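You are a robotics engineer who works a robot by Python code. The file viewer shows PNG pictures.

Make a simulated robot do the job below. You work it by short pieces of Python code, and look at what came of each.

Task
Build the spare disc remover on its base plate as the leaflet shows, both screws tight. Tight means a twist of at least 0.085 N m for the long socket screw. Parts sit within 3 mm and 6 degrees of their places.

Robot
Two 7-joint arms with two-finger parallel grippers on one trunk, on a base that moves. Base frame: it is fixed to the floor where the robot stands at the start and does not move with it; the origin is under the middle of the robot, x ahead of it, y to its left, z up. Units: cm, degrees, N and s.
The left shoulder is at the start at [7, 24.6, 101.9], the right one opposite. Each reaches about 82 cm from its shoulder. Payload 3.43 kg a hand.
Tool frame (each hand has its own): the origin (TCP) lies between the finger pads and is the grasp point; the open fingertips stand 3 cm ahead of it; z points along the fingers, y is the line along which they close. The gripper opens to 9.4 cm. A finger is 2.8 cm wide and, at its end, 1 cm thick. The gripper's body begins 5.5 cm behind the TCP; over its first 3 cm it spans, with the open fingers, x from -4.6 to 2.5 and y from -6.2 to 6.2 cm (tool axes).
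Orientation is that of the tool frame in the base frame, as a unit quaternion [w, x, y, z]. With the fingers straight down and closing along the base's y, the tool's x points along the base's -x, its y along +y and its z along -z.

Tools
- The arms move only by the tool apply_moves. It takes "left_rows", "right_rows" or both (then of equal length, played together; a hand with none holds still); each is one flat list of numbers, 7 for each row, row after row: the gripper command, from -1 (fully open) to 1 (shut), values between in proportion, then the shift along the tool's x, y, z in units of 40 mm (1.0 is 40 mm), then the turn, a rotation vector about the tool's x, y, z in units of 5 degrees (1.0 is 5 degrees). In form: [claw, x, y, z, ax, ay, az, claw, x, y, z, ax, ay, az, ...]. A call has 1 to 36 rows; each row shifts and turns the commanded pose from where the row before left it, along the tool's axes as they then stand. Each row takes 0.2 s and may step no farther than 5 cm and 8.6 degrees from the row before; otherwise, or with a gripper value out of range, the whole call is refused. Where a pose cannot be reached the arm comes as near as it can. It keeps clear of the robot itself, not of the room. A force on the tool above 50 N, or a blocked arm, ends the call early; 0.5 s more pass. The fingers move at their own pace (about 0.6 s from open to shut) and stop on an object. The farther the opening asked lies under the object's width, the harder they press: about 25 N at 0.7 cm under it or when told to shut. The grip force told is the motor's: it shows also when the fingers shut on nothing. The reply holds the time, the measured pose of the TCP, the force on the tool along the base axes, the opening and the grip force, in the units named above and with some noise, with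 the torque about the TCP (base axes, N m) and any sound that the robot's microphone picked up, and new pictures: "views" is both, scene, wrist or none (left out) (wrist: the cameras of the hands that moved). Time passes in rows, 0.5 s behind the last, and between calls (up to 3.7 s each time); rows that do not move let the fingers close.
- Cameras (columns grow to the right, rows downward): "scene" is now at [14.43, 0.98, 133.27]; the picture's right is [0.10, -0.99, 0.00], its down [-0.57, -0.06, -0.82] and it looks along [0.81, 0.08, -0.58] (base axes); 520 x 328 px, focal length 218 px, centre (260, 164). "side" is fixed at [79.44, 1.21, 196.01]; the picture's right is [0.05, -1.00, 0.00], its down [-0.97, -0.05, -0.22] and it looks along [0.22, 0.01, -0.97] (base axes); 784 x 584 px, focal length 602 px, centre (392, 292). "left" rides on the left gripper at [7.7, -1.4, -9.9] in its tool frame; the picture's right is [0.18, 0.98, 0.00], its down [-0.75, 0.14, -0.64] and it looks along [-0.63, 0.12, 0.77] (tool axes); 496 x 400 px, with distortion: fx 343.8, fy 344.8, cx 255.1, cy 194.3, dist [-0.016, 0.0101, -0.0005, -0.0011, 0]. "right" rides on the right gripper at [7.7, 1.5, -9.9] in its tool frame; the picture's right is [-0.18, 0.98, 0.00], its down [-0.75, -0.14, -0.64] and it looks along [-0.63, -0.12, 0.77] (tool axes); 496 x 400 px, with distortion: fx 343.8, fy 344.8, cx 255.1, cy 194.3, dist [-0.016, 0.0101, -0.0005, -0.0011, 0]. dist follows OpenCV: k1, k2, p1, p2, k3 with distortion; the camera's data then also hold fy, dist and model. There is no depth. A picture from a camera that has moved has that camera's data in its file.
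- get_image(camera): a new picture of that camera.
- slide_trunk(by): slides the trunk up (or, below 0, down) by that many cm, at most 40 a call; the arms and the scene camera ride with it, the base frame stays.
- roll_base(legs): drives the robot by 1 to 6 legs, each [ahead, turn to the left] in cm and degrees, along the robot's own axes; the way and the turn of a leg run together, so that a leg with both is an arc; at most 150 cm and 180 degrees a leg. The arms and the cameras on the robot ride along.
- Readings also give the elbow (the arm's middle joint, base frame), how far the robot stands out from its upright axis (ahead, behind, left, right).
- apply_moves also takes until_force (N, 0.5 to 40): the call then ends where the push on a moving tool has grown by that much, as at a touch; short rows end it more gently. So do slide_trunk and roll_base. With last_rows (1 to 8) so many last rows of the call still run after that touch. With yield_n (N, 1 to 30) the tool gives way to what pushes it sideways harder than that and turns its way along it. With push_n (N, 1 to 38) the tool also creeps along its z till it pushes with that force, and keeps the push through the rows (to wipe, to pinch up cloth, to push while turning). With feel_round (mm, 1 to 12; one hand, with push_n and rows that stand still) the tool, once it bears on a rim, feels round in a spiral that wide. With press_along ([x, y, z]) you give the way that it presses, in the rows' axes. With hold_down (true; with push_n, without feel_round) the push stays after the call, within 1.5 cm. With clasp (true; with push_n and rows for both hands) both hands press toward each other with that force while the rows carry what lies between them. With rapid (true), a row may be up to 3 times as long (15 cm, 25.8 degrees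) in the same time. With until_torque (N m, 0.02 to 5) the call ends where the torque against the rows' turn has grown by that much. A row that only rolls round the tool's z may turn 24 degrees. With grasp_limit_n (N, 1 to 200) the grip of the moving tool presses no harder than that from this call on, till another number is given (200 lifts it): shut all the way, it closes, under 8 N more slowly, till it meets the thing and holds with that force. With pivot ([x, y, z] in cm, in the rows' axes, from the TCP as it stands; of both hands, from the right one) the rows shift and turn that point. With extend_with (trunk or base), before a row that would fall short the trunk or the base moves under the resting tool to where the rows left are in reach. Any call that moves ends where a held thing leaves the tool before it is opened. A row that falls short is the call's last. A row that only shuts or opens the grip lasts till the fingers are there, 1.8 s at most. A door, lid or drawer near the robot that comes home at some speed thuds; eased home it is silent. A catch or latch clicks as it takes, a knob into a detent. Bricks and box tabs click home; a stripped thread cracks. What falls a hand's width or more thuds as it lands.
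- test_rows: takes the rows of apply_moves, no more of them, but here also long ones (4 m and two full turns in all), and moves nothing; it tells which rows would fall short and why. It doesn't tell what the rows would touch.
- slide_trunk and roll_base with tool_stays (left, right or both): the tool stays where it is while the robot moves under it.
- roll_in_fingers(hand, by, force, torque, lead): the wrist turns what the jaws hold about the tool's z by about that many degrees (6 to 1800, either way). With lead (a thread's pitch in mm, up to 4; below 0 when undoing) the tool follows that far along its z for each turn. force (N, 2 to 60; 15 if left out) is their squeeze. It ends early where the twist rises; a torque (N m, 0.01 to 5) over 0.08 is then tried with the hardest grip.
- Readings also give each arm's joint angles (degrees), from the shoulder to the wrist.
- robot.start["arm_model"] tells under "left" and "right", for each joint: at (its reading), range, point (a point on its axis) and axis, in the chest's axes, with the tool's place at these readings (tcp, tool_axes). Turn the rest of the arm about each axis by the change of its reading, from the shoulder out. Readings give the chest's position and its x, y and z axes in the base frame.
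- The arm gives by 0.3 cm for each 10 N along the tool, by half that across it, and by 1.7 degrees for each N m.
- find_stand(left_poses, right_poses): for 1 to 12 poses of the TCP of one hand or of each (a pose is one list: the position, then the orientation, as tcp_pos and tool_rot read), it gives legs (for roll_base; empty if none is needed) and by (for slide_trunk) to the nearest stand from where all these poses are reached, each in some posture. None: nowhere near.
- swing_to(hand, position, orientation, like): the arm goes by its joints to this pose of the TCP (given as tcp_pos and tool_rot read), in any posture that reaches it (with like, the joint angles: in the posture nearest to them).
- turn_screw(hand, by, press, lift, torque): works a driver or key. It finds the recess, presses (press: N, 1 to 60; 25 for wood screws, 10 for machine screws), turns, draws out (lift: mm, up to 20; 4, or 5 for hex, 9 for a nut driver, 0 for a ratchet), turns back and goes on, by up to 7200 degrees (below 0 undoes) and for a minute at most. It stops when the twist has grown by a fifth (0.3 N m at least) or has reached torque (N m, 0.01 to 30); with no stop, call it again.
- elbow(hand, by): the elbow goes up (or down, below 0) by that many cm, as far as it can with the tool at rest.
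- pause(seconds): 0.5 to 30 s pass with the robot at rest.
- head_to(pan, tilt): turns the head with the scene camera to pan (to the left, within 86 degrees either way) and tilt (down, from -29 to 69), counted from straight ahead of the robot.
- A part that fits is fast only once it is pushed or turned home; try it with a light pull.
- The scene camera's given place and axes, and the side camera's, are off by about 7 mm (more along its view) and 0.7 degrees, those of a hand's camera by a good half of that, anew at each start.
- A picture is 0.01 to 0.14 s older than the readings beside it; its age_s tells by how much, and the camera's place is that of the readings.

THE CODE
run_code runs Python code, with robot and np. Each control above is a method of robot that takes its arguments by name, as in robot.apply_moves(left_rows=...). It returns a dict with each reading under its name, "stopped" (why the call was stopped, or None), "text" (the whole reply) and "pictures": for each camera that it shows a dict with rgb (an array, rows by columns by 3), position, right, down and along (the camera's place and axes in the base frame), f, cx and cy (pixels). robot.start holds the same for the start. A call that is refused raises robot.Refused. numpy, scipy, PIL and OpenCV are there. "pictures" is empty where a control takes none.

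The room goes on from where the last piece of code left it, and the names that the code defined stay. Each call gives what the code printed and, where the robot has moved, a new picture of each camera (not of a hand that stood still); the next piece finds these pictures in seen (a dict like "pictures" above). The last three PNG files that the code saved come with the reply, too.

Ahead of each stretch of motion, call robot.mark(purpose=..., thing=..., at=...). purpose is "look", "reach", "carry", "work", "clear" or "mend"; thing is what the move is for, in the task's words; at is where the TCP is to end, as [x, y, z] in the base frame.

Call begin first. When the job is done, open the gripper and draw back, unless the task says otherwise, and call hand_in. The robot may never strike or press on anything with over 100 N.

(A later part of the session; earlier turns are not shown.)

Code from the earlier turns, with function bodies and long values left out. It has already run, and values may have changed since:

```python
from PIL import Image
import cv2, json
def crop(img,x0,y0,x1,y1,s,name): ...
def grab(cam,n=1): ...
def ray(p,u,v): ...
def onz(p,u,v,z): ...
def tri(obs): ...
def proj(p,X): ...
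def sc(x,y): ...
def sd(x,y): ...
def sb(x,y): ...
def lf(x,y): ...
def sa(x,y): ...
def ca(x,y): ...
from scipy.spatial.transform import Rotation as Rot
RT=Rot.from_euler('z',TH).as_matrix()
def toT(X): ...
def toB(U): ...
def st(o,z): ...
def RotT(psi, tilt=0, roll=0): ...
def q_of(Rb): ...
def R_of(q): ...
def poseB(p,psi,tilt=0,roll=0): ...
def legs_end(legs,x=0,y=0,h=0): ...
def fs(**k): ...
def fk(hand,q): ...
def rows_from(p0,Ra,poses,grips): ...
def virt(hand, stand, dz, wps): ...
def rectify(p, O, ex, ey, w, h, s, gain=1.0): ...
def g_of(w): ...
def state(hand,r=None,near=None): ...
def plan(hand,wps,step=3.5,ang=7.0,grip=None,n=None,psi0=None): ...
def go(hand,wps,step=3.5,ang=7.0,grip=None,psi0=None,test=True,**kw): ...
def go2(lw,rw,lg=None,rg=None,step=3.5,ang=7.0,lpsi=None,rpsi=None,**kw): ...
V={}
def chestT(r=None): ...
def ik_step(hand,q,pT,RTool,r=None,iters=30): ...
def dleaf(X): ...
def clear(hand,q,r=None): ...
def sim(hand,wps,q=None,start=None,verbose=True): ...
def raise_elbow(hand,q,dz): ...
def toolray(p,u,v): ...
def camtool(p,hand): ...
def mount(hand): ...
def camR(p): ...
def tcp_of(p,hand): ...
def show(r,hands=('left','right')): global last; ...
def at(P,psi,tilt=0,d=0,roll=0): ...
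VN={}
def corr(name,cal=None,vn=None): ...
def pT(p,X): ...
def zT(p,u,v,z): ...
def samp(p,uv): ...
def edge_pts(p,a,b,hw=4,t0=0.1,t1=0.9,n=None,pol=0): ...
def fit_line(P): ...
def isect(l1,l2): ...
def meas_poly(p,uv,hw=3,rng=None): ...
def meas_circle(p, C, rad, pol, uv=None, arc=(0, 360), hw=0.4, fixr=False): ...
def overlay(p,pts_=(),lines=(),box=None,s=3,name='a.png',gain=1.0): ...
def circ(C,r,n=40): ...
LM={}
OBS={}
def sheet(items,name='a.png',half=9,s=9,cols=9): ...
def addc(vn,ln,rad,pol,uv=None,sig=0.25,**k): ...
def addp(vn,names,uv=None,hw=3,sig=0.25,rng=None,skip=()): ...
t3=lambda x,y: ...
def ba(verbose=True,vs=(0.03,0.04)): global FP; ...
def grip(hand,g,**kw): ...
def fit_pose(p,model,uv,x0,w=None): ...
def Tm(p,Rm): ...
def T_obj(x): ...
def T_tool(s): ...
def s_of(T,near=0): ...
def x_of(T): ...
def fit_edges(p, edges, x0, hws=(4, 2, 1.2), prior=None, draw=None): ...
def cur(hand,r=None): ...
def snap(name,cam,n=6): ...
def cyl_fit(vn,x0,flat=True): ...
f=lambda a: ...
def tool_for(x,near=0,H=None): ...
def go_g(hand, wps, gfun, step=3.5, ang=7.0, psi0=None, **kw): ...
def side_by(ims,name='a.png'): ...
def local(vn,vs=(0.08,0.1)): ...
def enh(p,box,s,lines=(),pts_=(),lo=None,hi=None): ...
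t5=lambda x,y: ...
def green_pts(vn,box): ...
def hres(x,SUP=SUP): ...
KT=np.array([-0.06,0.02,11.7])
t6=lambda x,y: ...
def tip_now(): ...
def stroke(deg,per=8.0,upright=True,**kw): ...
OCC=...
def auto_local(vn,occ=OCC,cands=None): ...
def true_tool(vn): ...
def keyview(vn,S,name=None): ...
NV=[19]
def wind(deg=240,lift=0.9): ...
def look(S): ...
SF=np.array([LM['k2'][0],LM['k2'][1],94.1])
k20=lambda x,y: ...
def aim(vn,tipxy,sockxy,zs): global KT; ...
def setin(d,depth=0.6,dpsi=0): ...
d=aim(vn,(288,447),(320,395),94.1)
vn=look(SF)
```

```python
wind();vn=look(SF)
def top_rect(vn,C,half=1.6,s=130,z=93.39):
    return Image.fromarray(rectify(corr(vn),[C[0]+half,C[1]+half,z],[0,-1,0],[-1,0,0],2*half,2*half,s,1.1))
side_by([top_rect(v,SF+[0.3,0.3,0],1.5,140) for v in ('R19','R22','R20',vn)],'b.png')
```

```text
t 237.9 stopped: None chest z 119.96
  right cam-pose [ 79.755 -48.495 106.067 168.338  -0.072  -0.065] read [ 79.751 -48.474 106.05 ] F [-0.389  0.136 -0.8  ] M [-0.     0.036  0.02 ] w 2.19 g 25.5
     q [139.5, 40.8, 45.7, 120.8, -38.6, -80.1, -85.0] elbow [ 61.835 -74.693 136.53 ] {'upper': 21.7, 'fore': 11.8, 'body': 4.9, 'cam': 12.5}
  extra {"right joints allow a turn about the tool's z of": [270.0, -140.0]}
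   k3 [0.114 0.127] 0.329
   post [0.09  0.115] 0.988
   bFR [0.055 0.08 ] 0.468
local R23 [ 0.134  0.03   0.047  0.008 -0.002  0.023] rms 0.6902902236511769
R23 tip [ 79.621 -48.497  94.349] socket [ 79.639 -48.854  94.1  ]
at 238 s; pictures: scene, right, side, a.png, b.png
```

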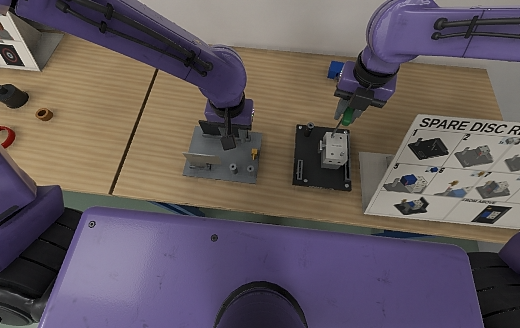

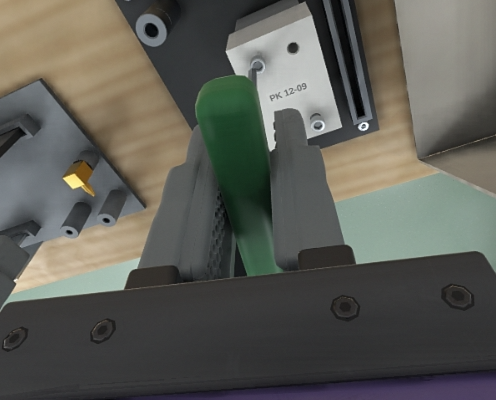

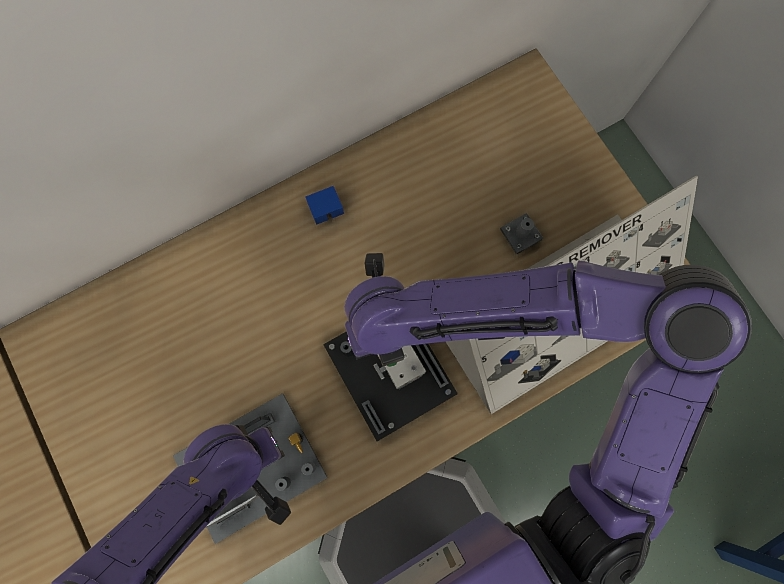

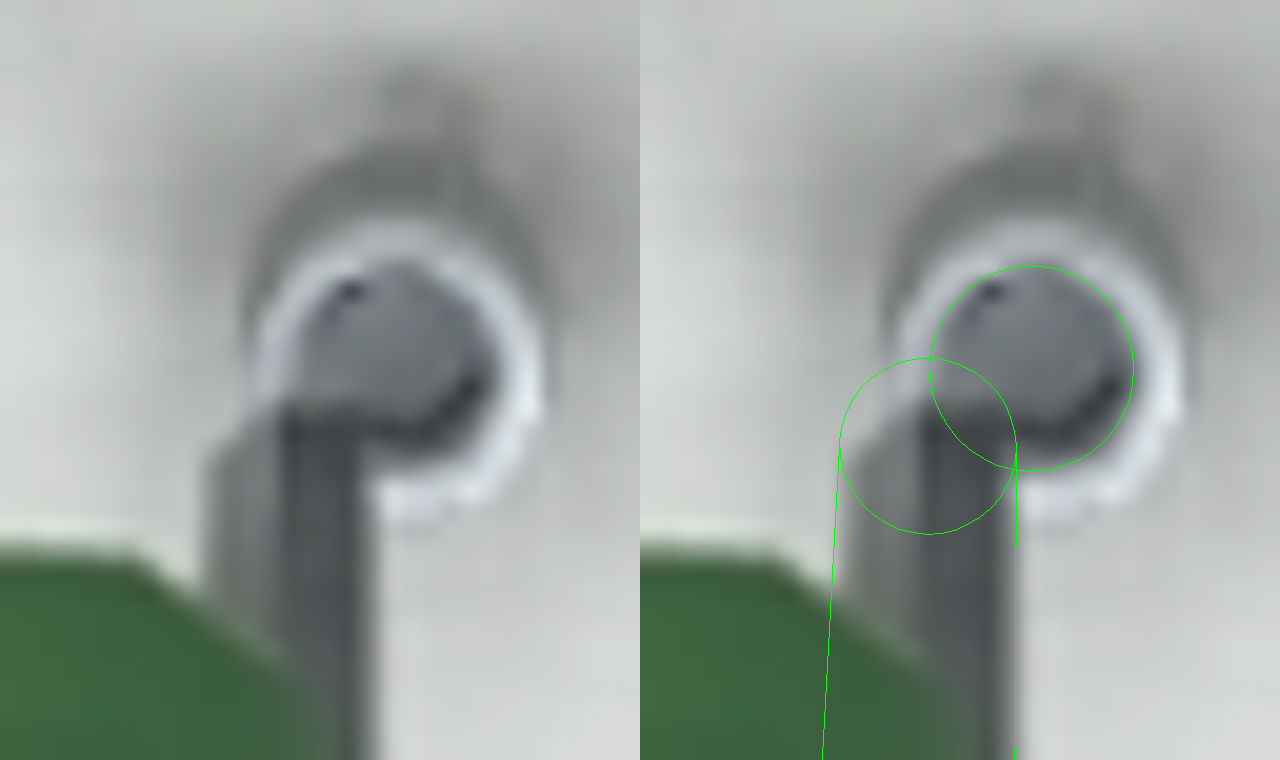

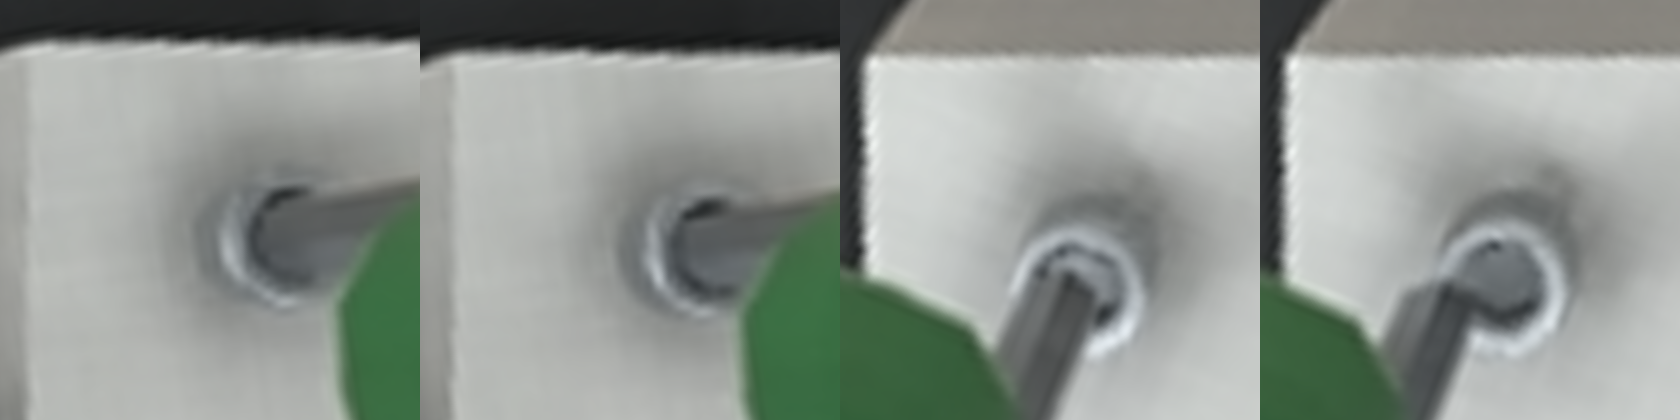

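```python
def setin(d,depth=0.6,dpsi=0):
    s0=state('right')
    r=go('right',[s0+[d[0],d[1],min(0,d[2]+0.25),dpsi,0,0],s0+[d[0],d[1],d[2]-depth,dpsi,0,0]],step=0.17,until_force=5,psi0=s0[3]);print('tip',tip_now())
d=aim(vn,(287,487),(397,370),94.08);setin(d);vn=look(SF)
zt=(true_tool(vn)@[*KT,1])[2]
if zt<93.87:
    r=stroke(240,per=6.7,push_n=6,until_torque=0.11)
    vn=look(SF)
```

```text
KT [-0.194 -0.108 11.7  ] shift [ 0.12  -0.42  -0.269]
t 240.2 stopped: stopped in row 9 (right hand): the force on the tool changed by as much as was asked; the commanded pose now lies on the row's line, as far along as the tool got chest z 119.95
  right cam-pose [ 79.76  -49.027 105.798 168.242  -0.331   0.048] read [ 79.713 -49.06  105.81 ] F [ 0.172 -0.831  0.1  ] M [ 0.025 -0.016 -0.03 ] w 2.19 g 25.2
     q [139.6, 41.5, 45.0, 121.1, -39.4, -79.9, -85.3] elbow [ 61.833 -75.314 136.2  ] {'upper': 21.6, 'fore': 11.3, 'body': 4.4, 'cam': 12.1}
  extra {"right joints allow a turn about the tool's z of": [270.0, -100.0], 'stopped in row 9 (right hand)': "the force on the tool changed by as much as was asked; the commanded pose now lies on the row's line, as far along as the tool got"}
tip [ 79.656 -48.905  94.097]
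   k3 [0.011 0.086] 0.36
   post [0.021 0.052] 0.989
   bFR [0.011 0.031] 0.451
local R24 [ 0.066 -0.01  -0.004 -0.004 -0.01  -0.001] rms 0.6372524488364846
R24 tip [ 79.64  -48.966  94.094] socket [ 79.639 -48.854  94.1  ]
at 240 s; pictures: scene, right, side, a.png
```

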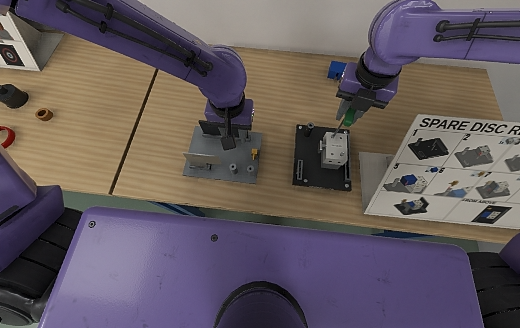

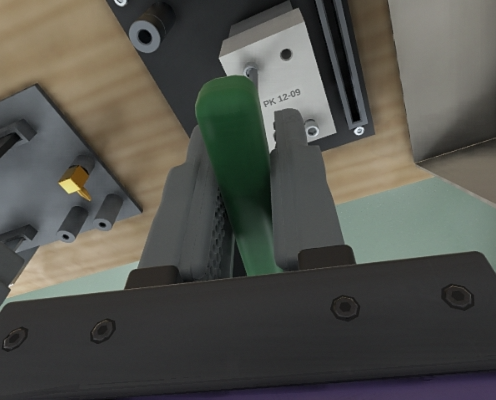

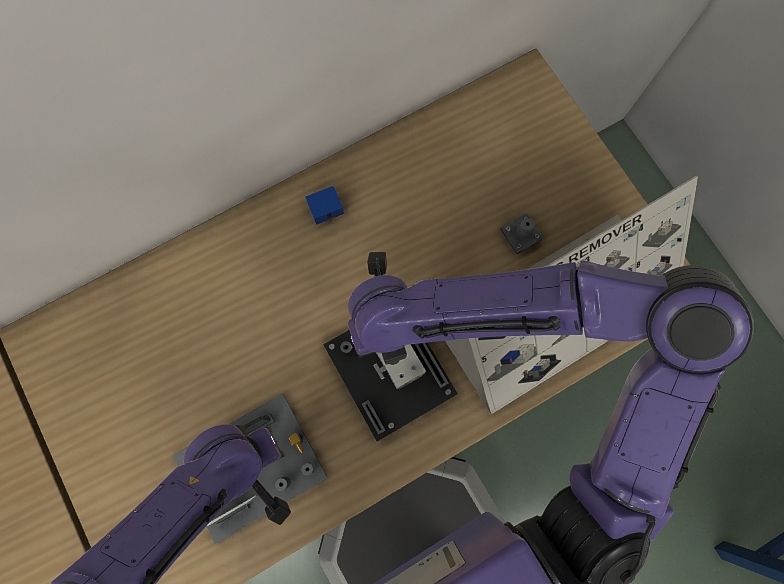

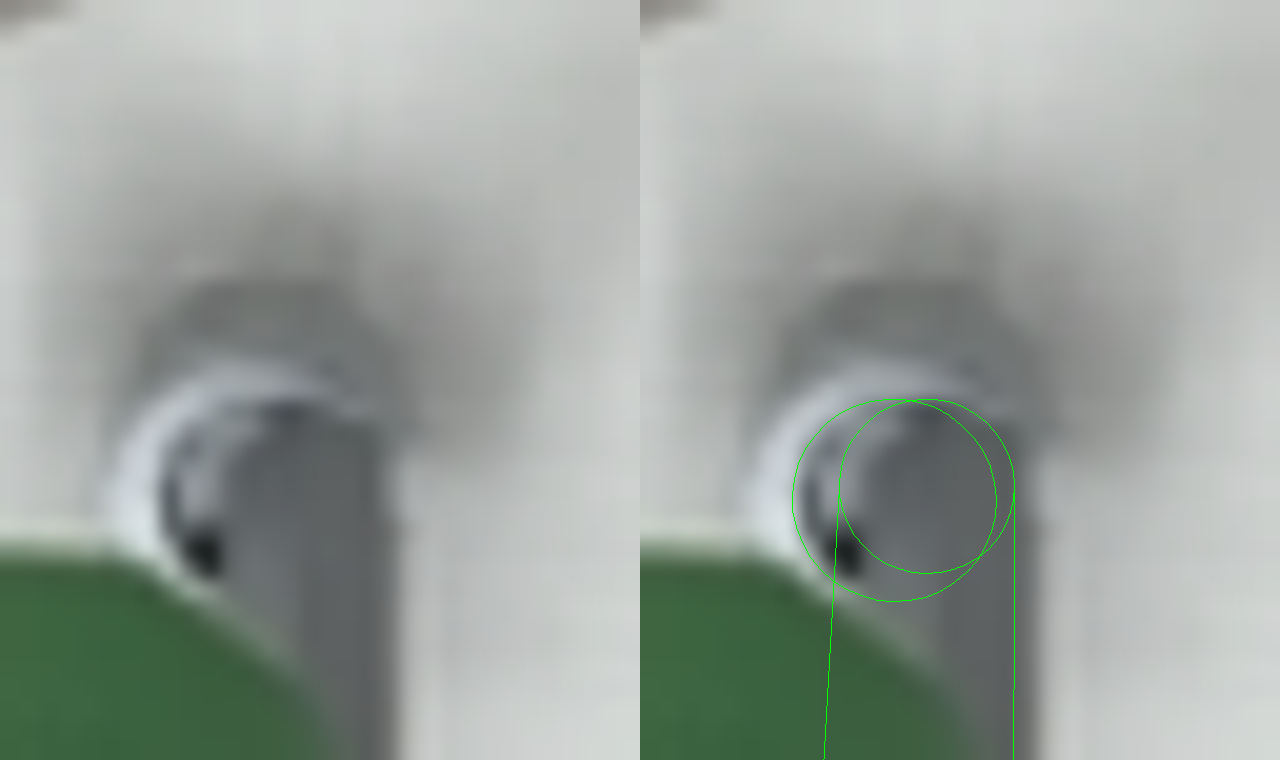

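```python
d=aim(vn,(303,487),(260,503),94.08)
def slide_in(d,n=3,still=3,push=3):
    v=RotT(*state('right')[3:]).T@np.array([d[0],d[1],0])/4/n
    r=robot.apply_moves(right_rows=[1.,float(v[0]),float(v[1]),0,0,0,0]*n+[1.,0,0,0,0,0,0]*still,push_n=push);show(r,('right',))
slide_in(d);vn=look(SF)
zt=(true_tool(vn)@[*KT,1])[2]
```

```text
KT [-0.203 -0.059 11.7  ] shift [-0.001  0.147 -0.014]
t 241.5 stopped: None chest z 119.98
  right cam-pose [ 79.788 -48.844 105.665 168.223  -0.253   0.165] read [ 79.732 -48.868 105.57 ] F [-0.06   0.638  0.   ] M [-0.025 -0.02  -0.01 ] w 2.19 g 25.2
     q [139.4, 41.0, 45.1, 121.1, -39.5, -79.5, -85.1] elbow [ 61.764 -74.837 136.42 ] {'upper': 21.6, 'fore': 11.3, 'body': 4.6, 'cam': 12.2}
  extra {'left_mean force': [-0.4, 0.3, 0.26], 'right_mean force': [0.33, -0.34, 0.36], "right joints allow a turn about the tool's z of": [270.0, -100.0]}
   k3 [0.058 0.018] 0.33
   post [ 0.032 -0.001] 0.983
local R25 [ 0.024  0.04  -0.019 -0.016  0.001  0.021] rms 0.289652859588059
R25 tip [ 79.611 -48.803  94.007] socket [ 79.639 -48.854  94.1  ]
at 242 s; pictures: scene, side, a.png
```

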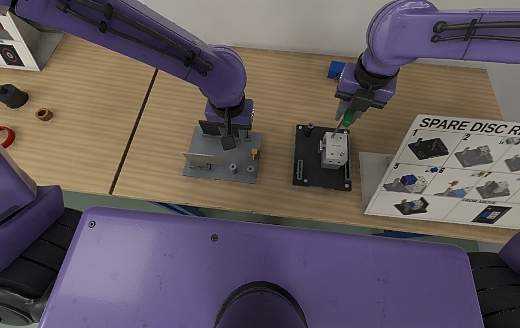

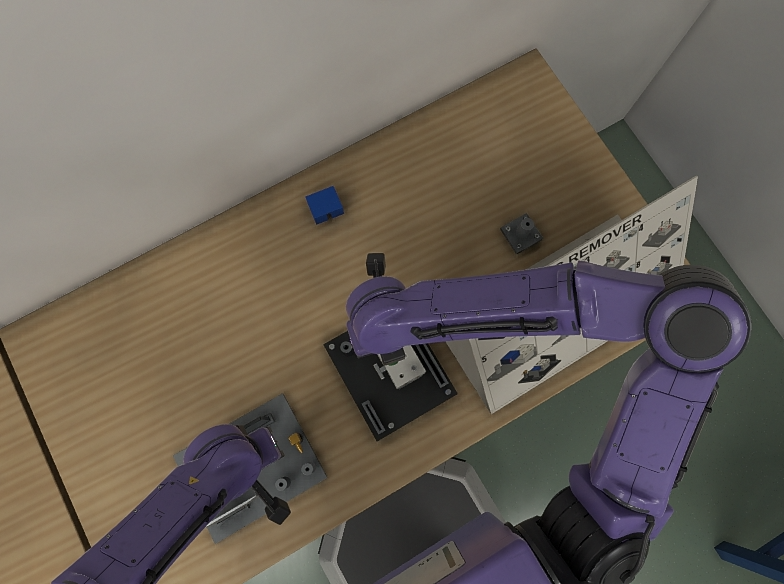

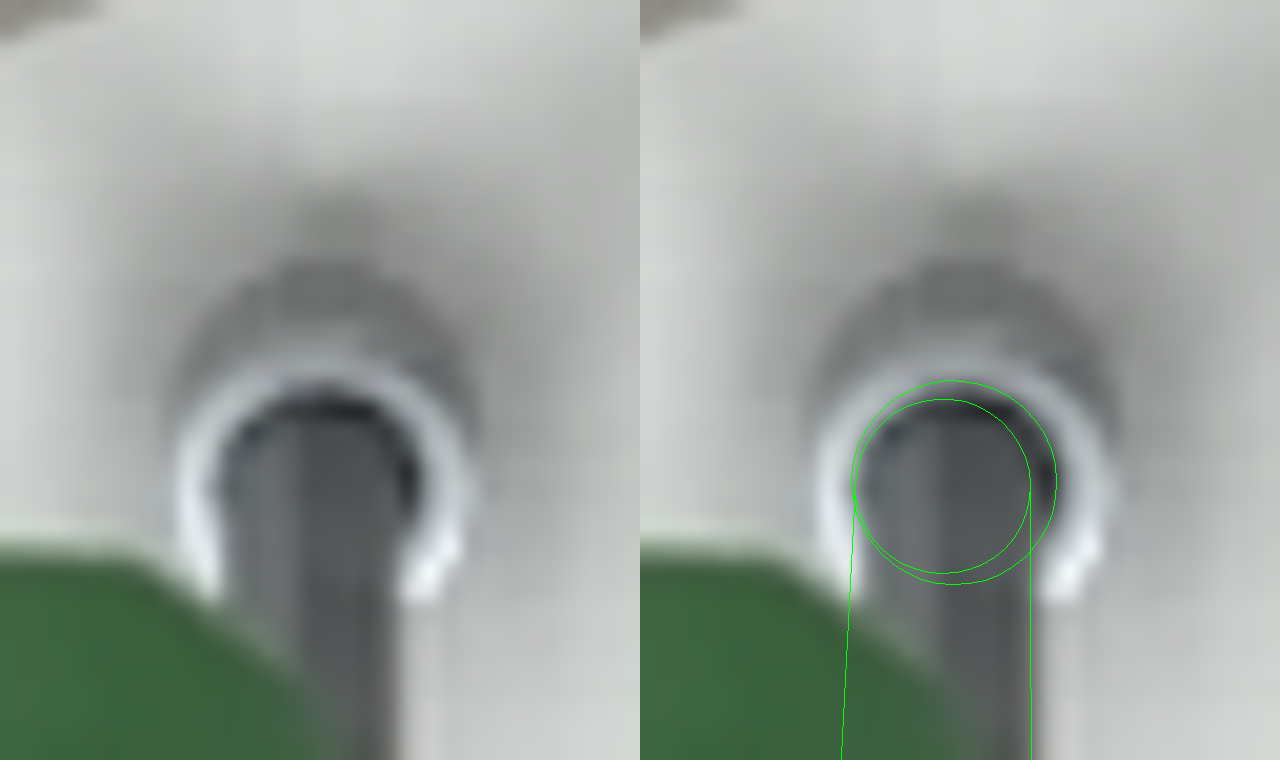

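```python
r=stroke(240,per=6.7,push_n=6,until_torque=0.11)
vn=look(SF)
```

```text
t 249.2 stopped: None chest z 120.03
  right cam-pose [ 79.766 -48.692 105.364 -71.903  -0.098  -0.385] read [ 79.753 -48.727 105.35 ] F [-0.554 -0.115  5.6  ] M [-0.04   0.158  0.03 ] w 2.19 g 24.5
     q [165.8, -14.8, 8.5, 120.6, 31.2, -52.0, 85.7] elbow [ 54.601 -49.422 146.35 ] {'upper': 25.3, 'fore': 12.1, 'body': 4.5, 'cam': 18.1}
  extra {"right joints allow a turn about the tool's z of": [10.0, -340.0]}
tip [ 79.692 -48.909  93.664]
   k1 [ 0.047 -0.043] 0.325
   bFR [ 0.011 -0.056] 0.495
local R26 [-0.04  -0.036 -0.003  0.026  0.012  0.001] rms 0.40078712017598783
R26 tip [ 79.651 -48.875  93.64 ] socket [ 79.639 -48.854  94.1  ]
at 249 s; pictures: scene, right, side, a.png
```

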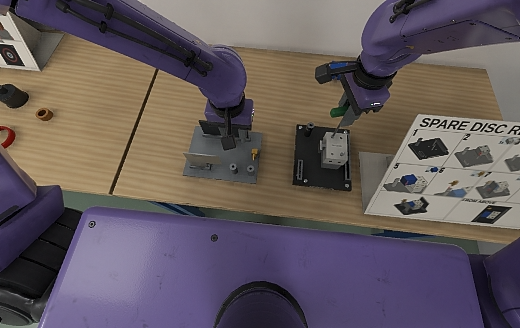

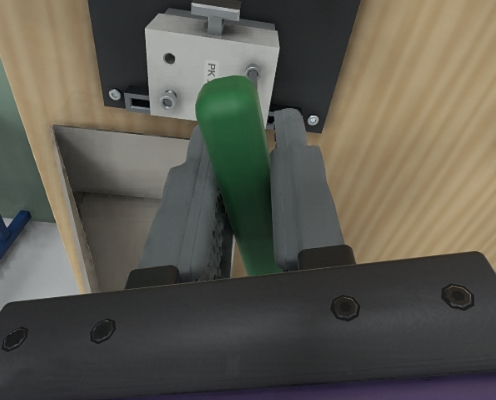

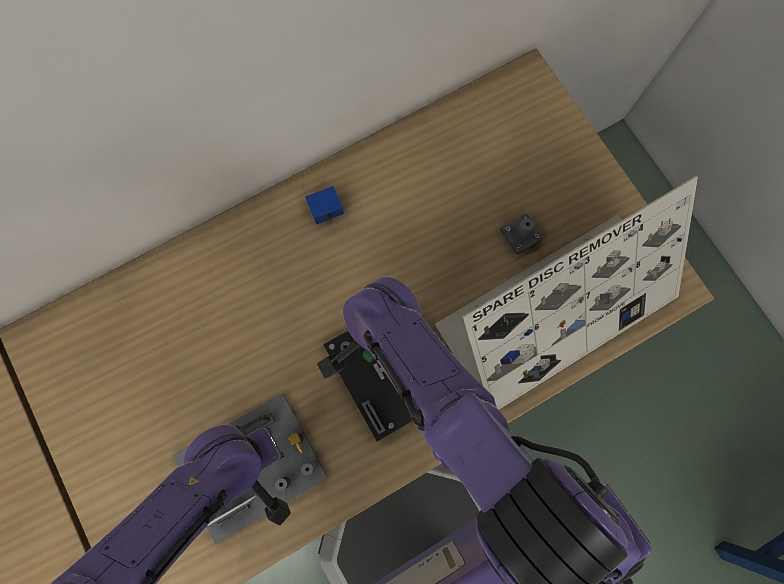

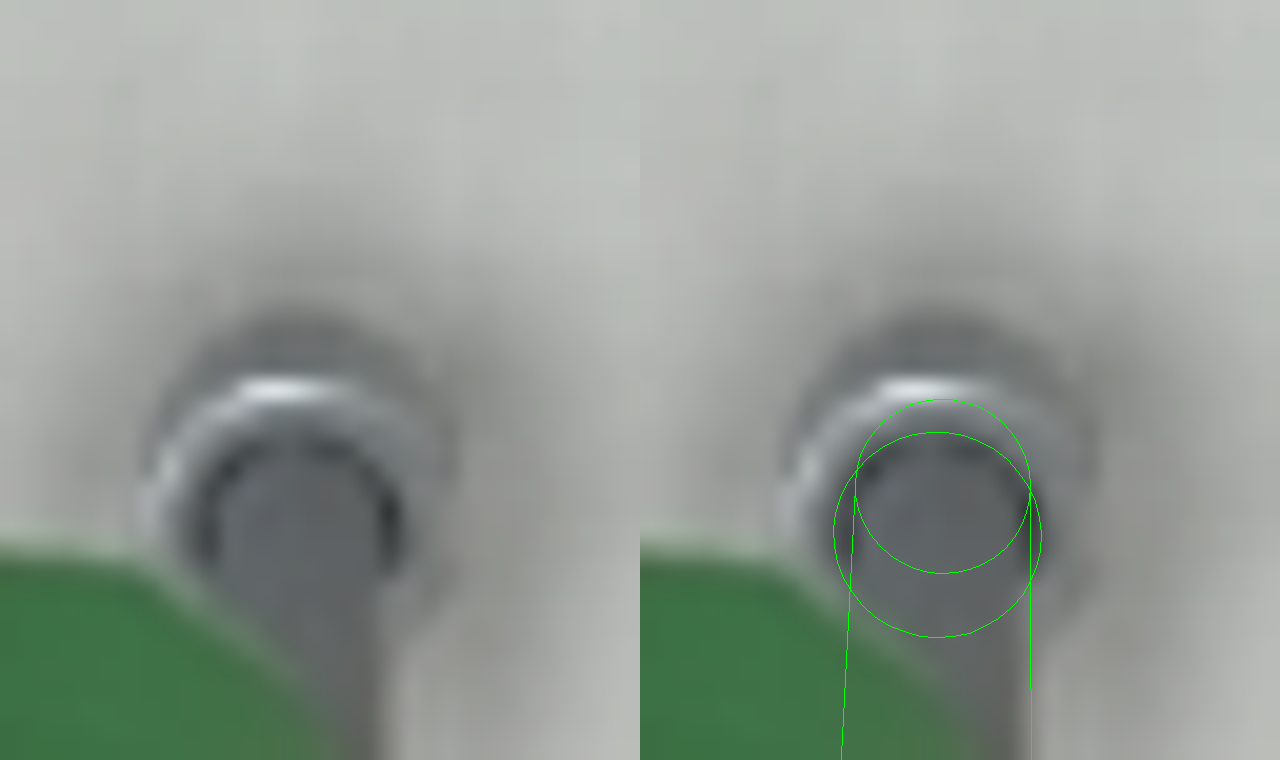

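```python
def wind(deg=240,lift=0.9):
    n=int(np.ceil(deg/20));Rz=Rot.from_euler('z',-deg,degrees=True).as_matrix();c=(Rz.T@KT-KT)/4
    rows=[1.,0,0,-lift/8,0,0,0]*2+[1.,0,0,0,0,0,-deg/n/5]*n+[1.,float(c[0]),float(c[1]),0,0,0,0]
    t=robot.test_rows(right_rows=rows)
    if 'every row is in reach' not in t['text']: raise Exception(t['text'])
    r=robot.apply_moves(right_rows=rows);show(r,('right',))
SF[2]=94.03
wind();vn=look(SF)
```

```text
t 252.8 stopped: None chest z 120.18
  right cam-pose [ 79.926 -48.931 106.036 167.89    0.351  -0.077] read [ 79.979 -48.947 106.01 ] F [-0.358 -0.363 -1.2  ] M [ 0.008 -0.005 -0.01 ] w 2.19 g 24.8
     q [138.2, 42.1, 46.5, 120.5, -39.0, -81.4, -84.4] elbow [ 62.042 -75.415 135.94 ] {'upper': 21.4, 'fore': 11.6, 'body': 4.5, 'cam': 12.3}
  extra {"right joints allow a turn about the tool's z of": [270.0, -140.0]}
   k3 [0.116 0.029] 0.321
   post [0.078 0.054] 0.988
local R27 [ 0.054  0.049  0.034 -0.03   0.013  0.071] rms 0.6064209971772273
R27 tip [ 79.582 -48.837  94.348] socket [ 79.639 -48.854  94.03 ]
at 253 s; pictures: scene, right, side, a.png
```

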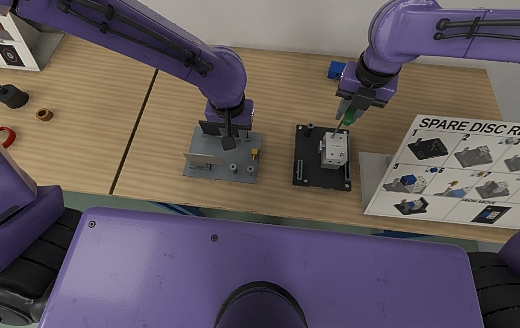

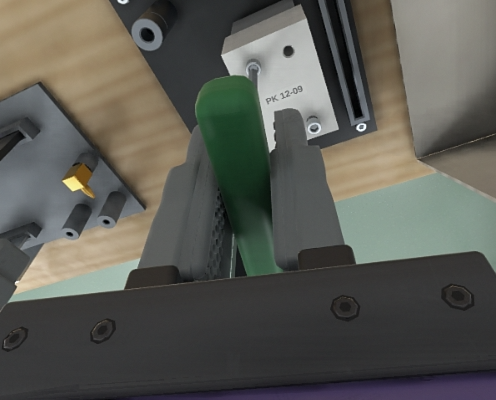

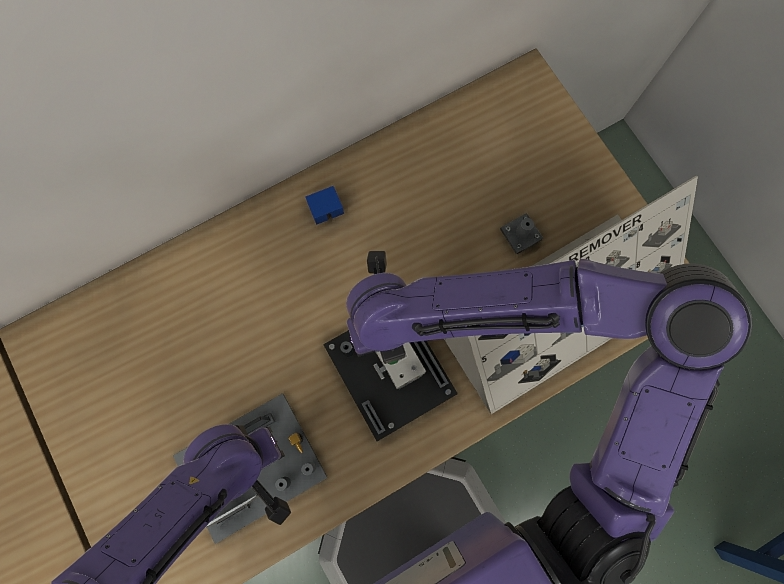

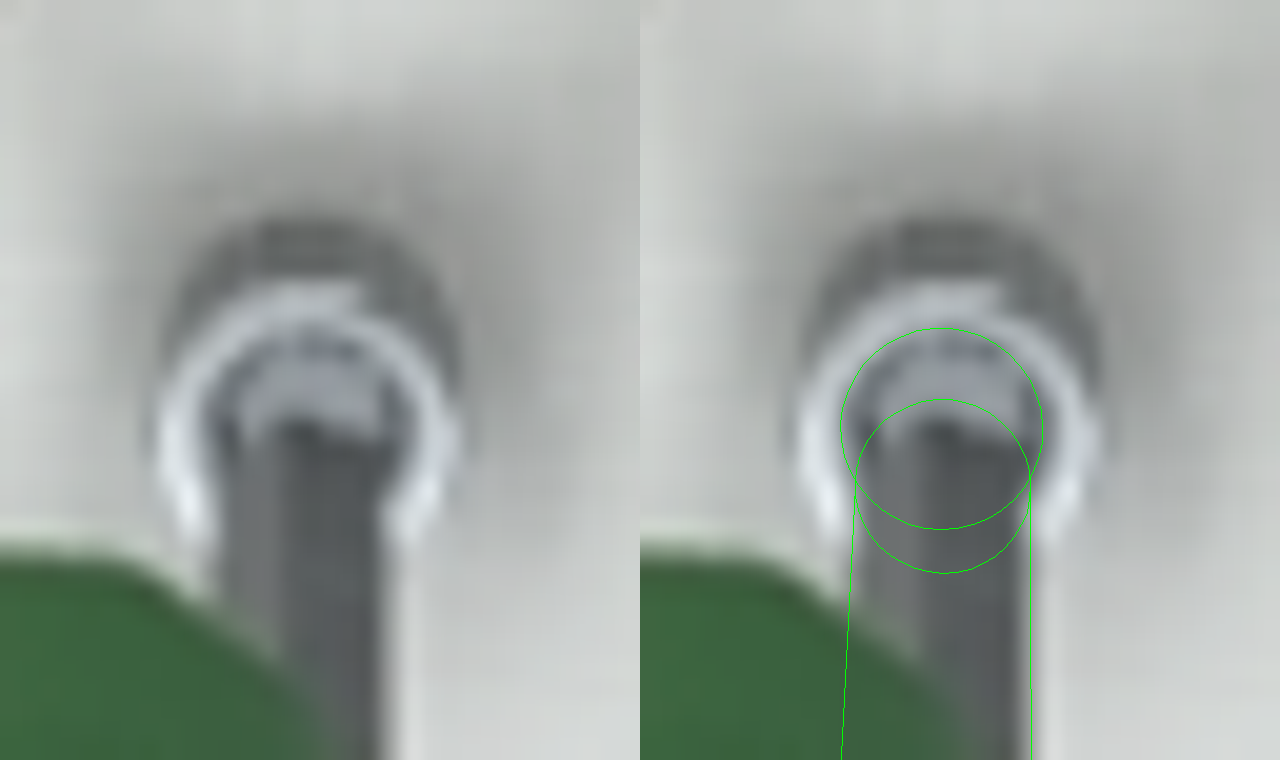

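```python
d=aim(vn,(299,502),(308,432),94.03);setin(d);vn=look(SF)
zt=(true_tool(vn)@[*KT,1])[2]
if zt<93.85:
    r=stroke(240,per=6.7,push_n=6,until_torque=0.11)
    vn=look(SF)
```

```text
KT [-0.248 -0.08  11.7  ] shift [ 0.083 -0.063 -0.318]
t 254.6 stopped: stopped in row 6 (right hand): the force on the tool changed by as much as was asked; the commanded pose now lies on the row's line, as far along as the tool got chest z 120.17
  right cam-pose [ 80.034 -48.995 105.669 167.818   0.414  -0.066] read [ 79.983 -49.069 105.63 ] F [ 0.146 -1.053  0.6  ] M [-0.025 -0.02  -0.01 ] w 2.19 g 25.3
     q [137.8, 42.0, 46.3, 120.1, -39.3, -81.1, -84.7] elbow [ 62.108 -75.315 135.45 ] {'upper': 21.3, 'fore': 11.3, 'body': 4.5, 'cam': 12.4}
  extra {"right joints allow a turn about the tool's z of": [280.0, -100.0], 'stopped in row 6 (right hand)': "the force on the tool changed by as much as was asked; the commanded pose now lies on the row's line, as far along as the tool got"}
tip [ 79.729 -48.833  93.971]
   k3 [0.061 0.023] 0.329
   post [0.023 0.011] 0.985
   bFR [0.023 0.019] 0.453
local R28 [ 0.032  0.035 -0.001  0.013 -0.007  0.013] rms 0.4983312321357134
R28 tip [ 79.698 -48.853  93.993] socket [ 79.639 -48.854  94.03 ]
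at 255 s; pictures: scene, side, a.png
```

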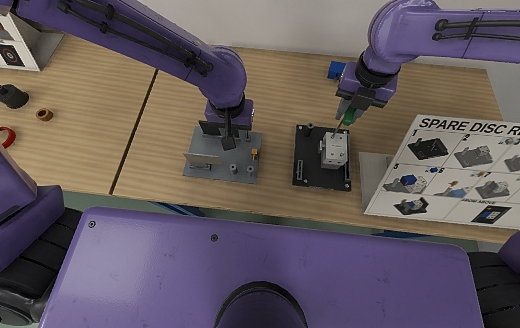

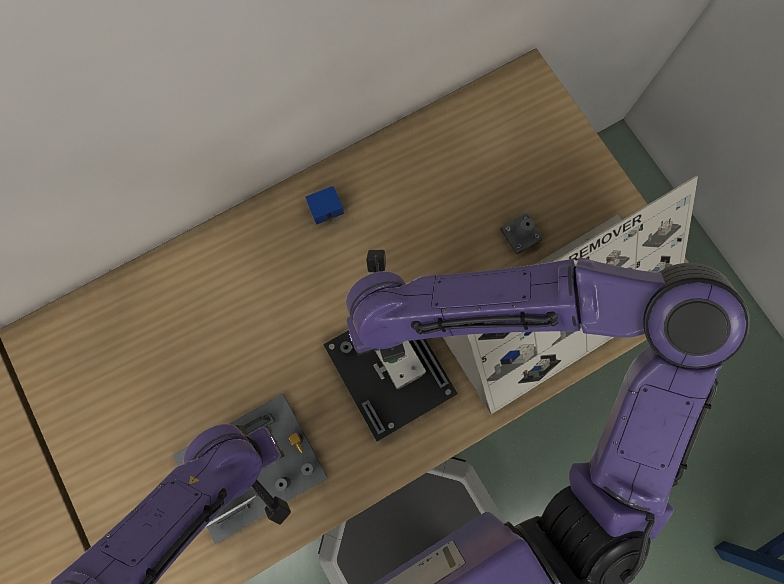

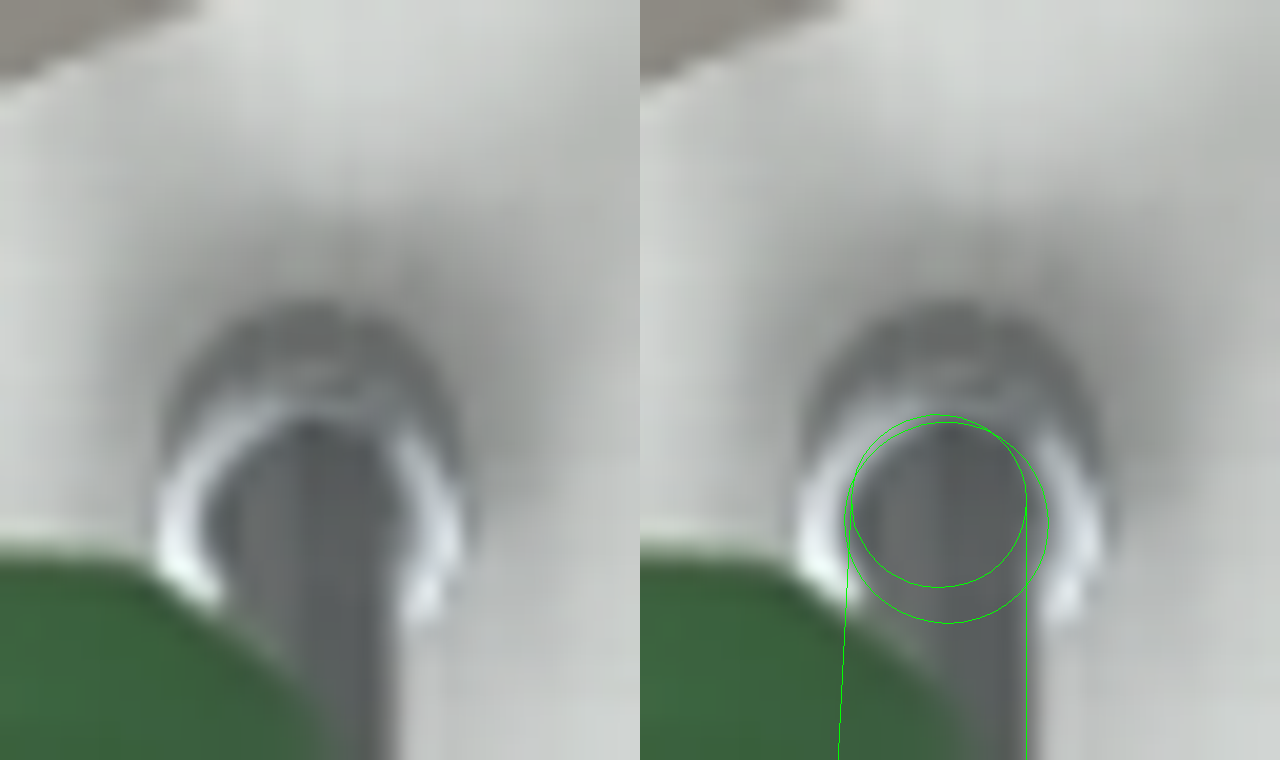

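```python
def stroke(deg,per=8.0,upright=False,shift=(0,0),**kw):
    s0=state('right');tp=tip_now();n=int(np.ceil(abs(deg)/per));poses=[];Rs=RotT(*s0[3:])
    for i in range(1,n+1):
        Rn=Rot.from_euler('z',-deg*i/n,degrees=True).as_matrix()@Rs; q=tp+np.array([*shift[:2],0])*min(1,i/2)-Rn@KT; poses.append((toB(q),RT@Rn))
    rows=rows_from(*cur('right'),poses,[1.0]*n)
    t=robot.test_rows(right_rows=rows)
    if 'every row is in reach' not in t['text']: raise Exception(t['text'])
    r=robot.apply_moves(right_rows=rows,**kw);show(r,('right',));print('tip',tip_now());return r
r=stroke(180,per=5,shift=(-0.05,0),push_n=6,until_torque=0.11)
vn=look(SF)
```

```text
t 262.6 stopped: stopped in row 36 (right hand): the torque grew by the amount asked; the commanded pose is now the measured one chest z 120.17
  right cam-pose [ 79.358 -48.748 105.302 -10.726   0.616   0.06 ] read [ 79.281 -48.716 105.26 ] F [0.024 0.583 0.3  ] M [0.005 0.008 0.   ] w 2.19 g 24.9
     q [163.6, 0.7, 15.2, 122.4, 4.9, -48.5, 44.2] elbow [ 56.055 -56.862 147.13 ] {'upper': 25.3, 'fore': 11.9, 'body': 4.6, 'cam': 13.4}
  extra {"right joints allow a turn about the tool's z of": [80.0, -280.0], 'stopped in row 36 (right hand)': 'the torque grew by the amount asked; the commanded pose is now the measured one'}
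tip [ 79.712 -48.884  93.606]
   post [0.023 0.014] 1.006
   bBL [-0.002 -0.016] 0.494
local R29 [-0.012 -0.009 -0.005  0.002  0.012  0.009] rms 0.4566471657079385
R29 tip [ 79.7   -48.886  93.603] socket [ 79.639 -48.854  94.03 ]
at 263 s; pictures: scene, right, side, a.png
```

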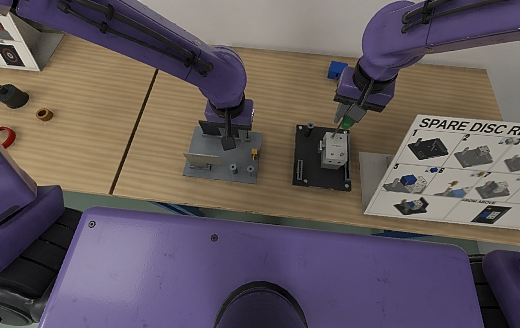

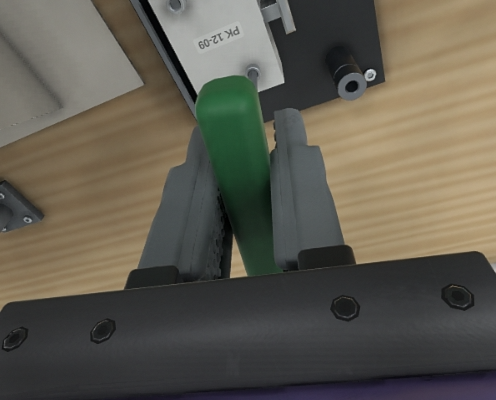

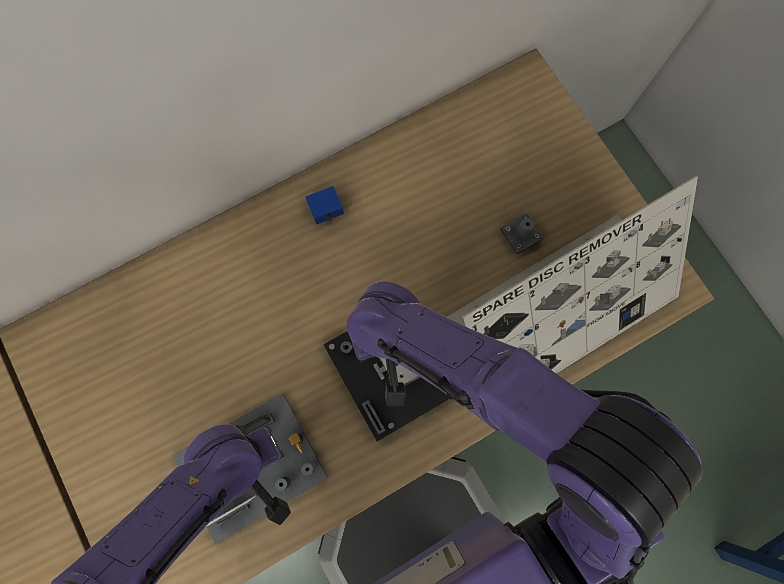

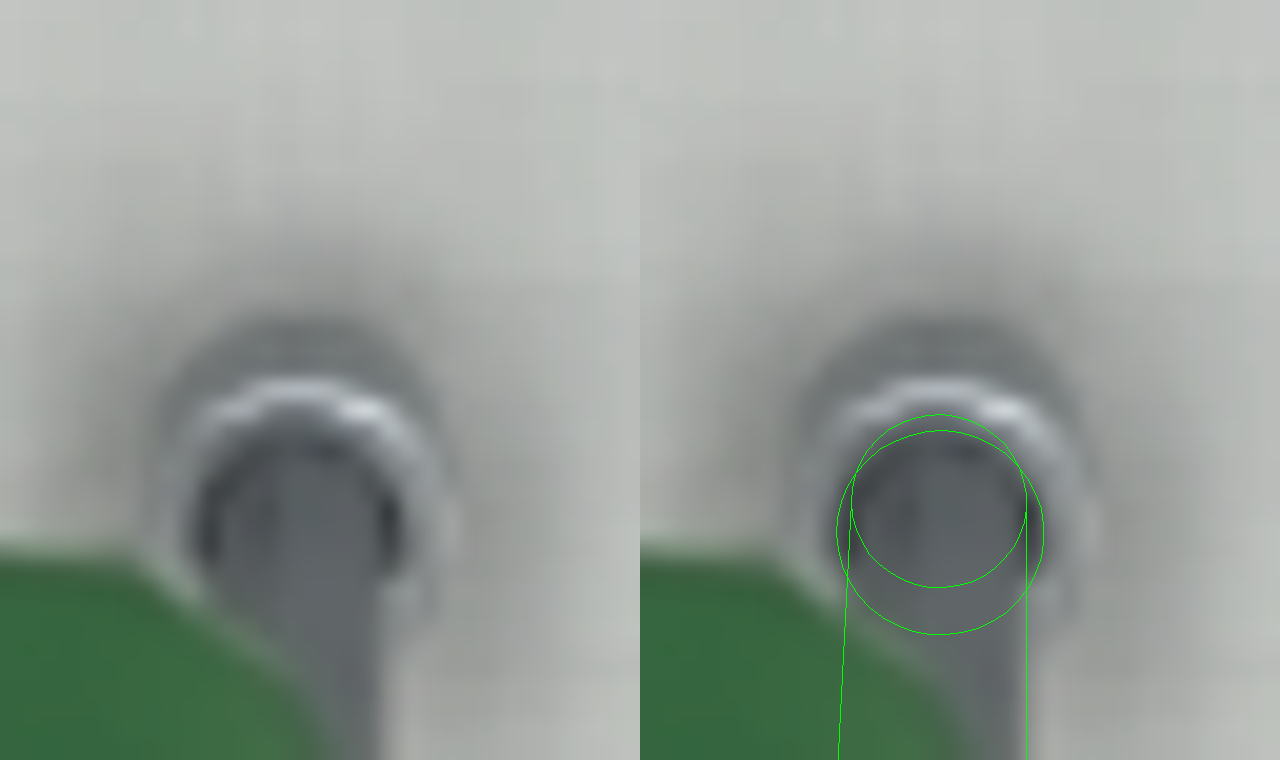

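```python
r=stroke(4,per=0.8,push_n=6,until_torque=0.15)
print(r['right_torque'])
```

```text
t 264.5 stopped: None chest z 120.18
  right cam-pose [ 79.309 -48.713 105.286 -14.44    0.554  -0.021] read [ 79.303 -48.683 105.26 ] F [0.332 0.141 5.6  ] M [-0.034  0.058  0.12 ] w 2.19 g 24.8
     q [163.7, -0.3, 14.9, 122.2, 6.5, -48.5, 46.8] elbow [ 55.712 -56.601 147.23 ] {'upper': 25.4, 'fore': 11.9, 'body': 4.7, 'cam': 13.9}
  extra {"right joints allow a turn about the tool's z of": [80.0, -290.0]}
tip [ 79.637 -48.884  93.589]
[-0.06, 0.03, 0.12]
at 265 s; pictures: scene, right, side
```

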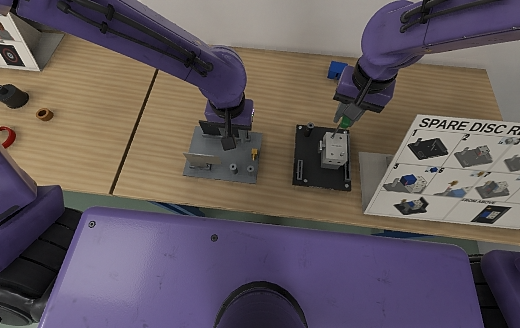

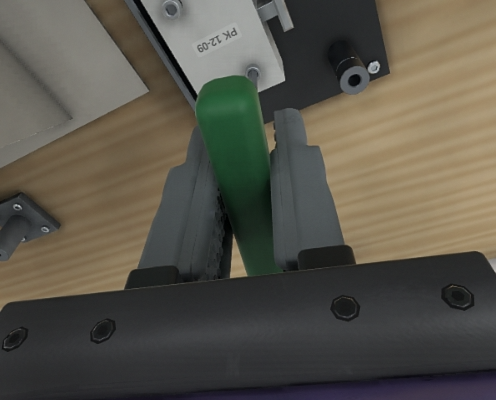

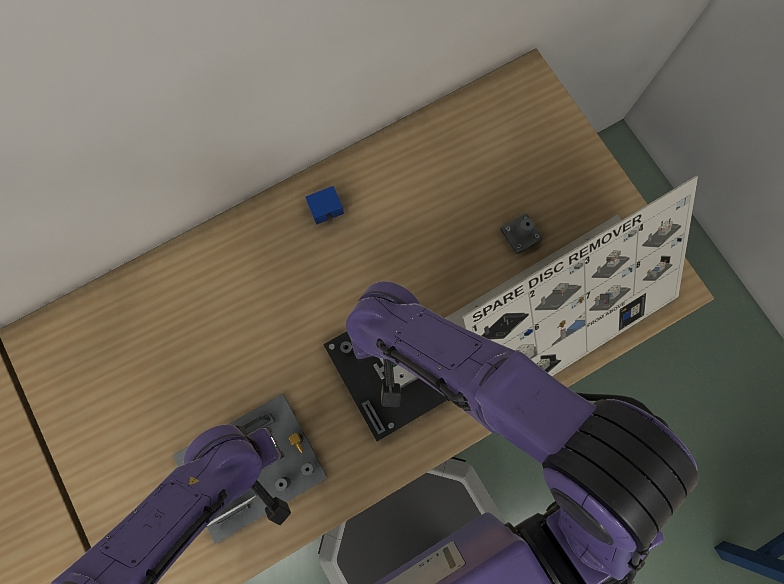

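```python
r=stroke(3,per=0.75,push_n=6,until_torque=0.08)
print(r['right_torque'])
```

```text
t 265.6 stopped: None chest z 120.18
  right cam-pose [ 79.464 -48.746 105.283 -17.281   0.469  -0.027] read [ 79.465 -48.765 105.27 ] F [ 1.693 -0.155  5.3  ] M [0.008 0.031 0.16 ] w 2.19 g 25.9
     q [163.8, -1.1, 14.6, 122.0, 7.6, -48.6, 48.7] elbow [ 56.037 -56.144 146.83 ] {'upper': 25.4, 'fore': 12.0, 'body': 4.8, 'cam': 14.2}
  extra {"right joints allow a turn about the tool's z of": [70.0, -290.0]}
tip [ 79.767 -48.929  93.585]
[-0.01, 0.03, 0.16]
at 266 s; pictures: scene, side
```

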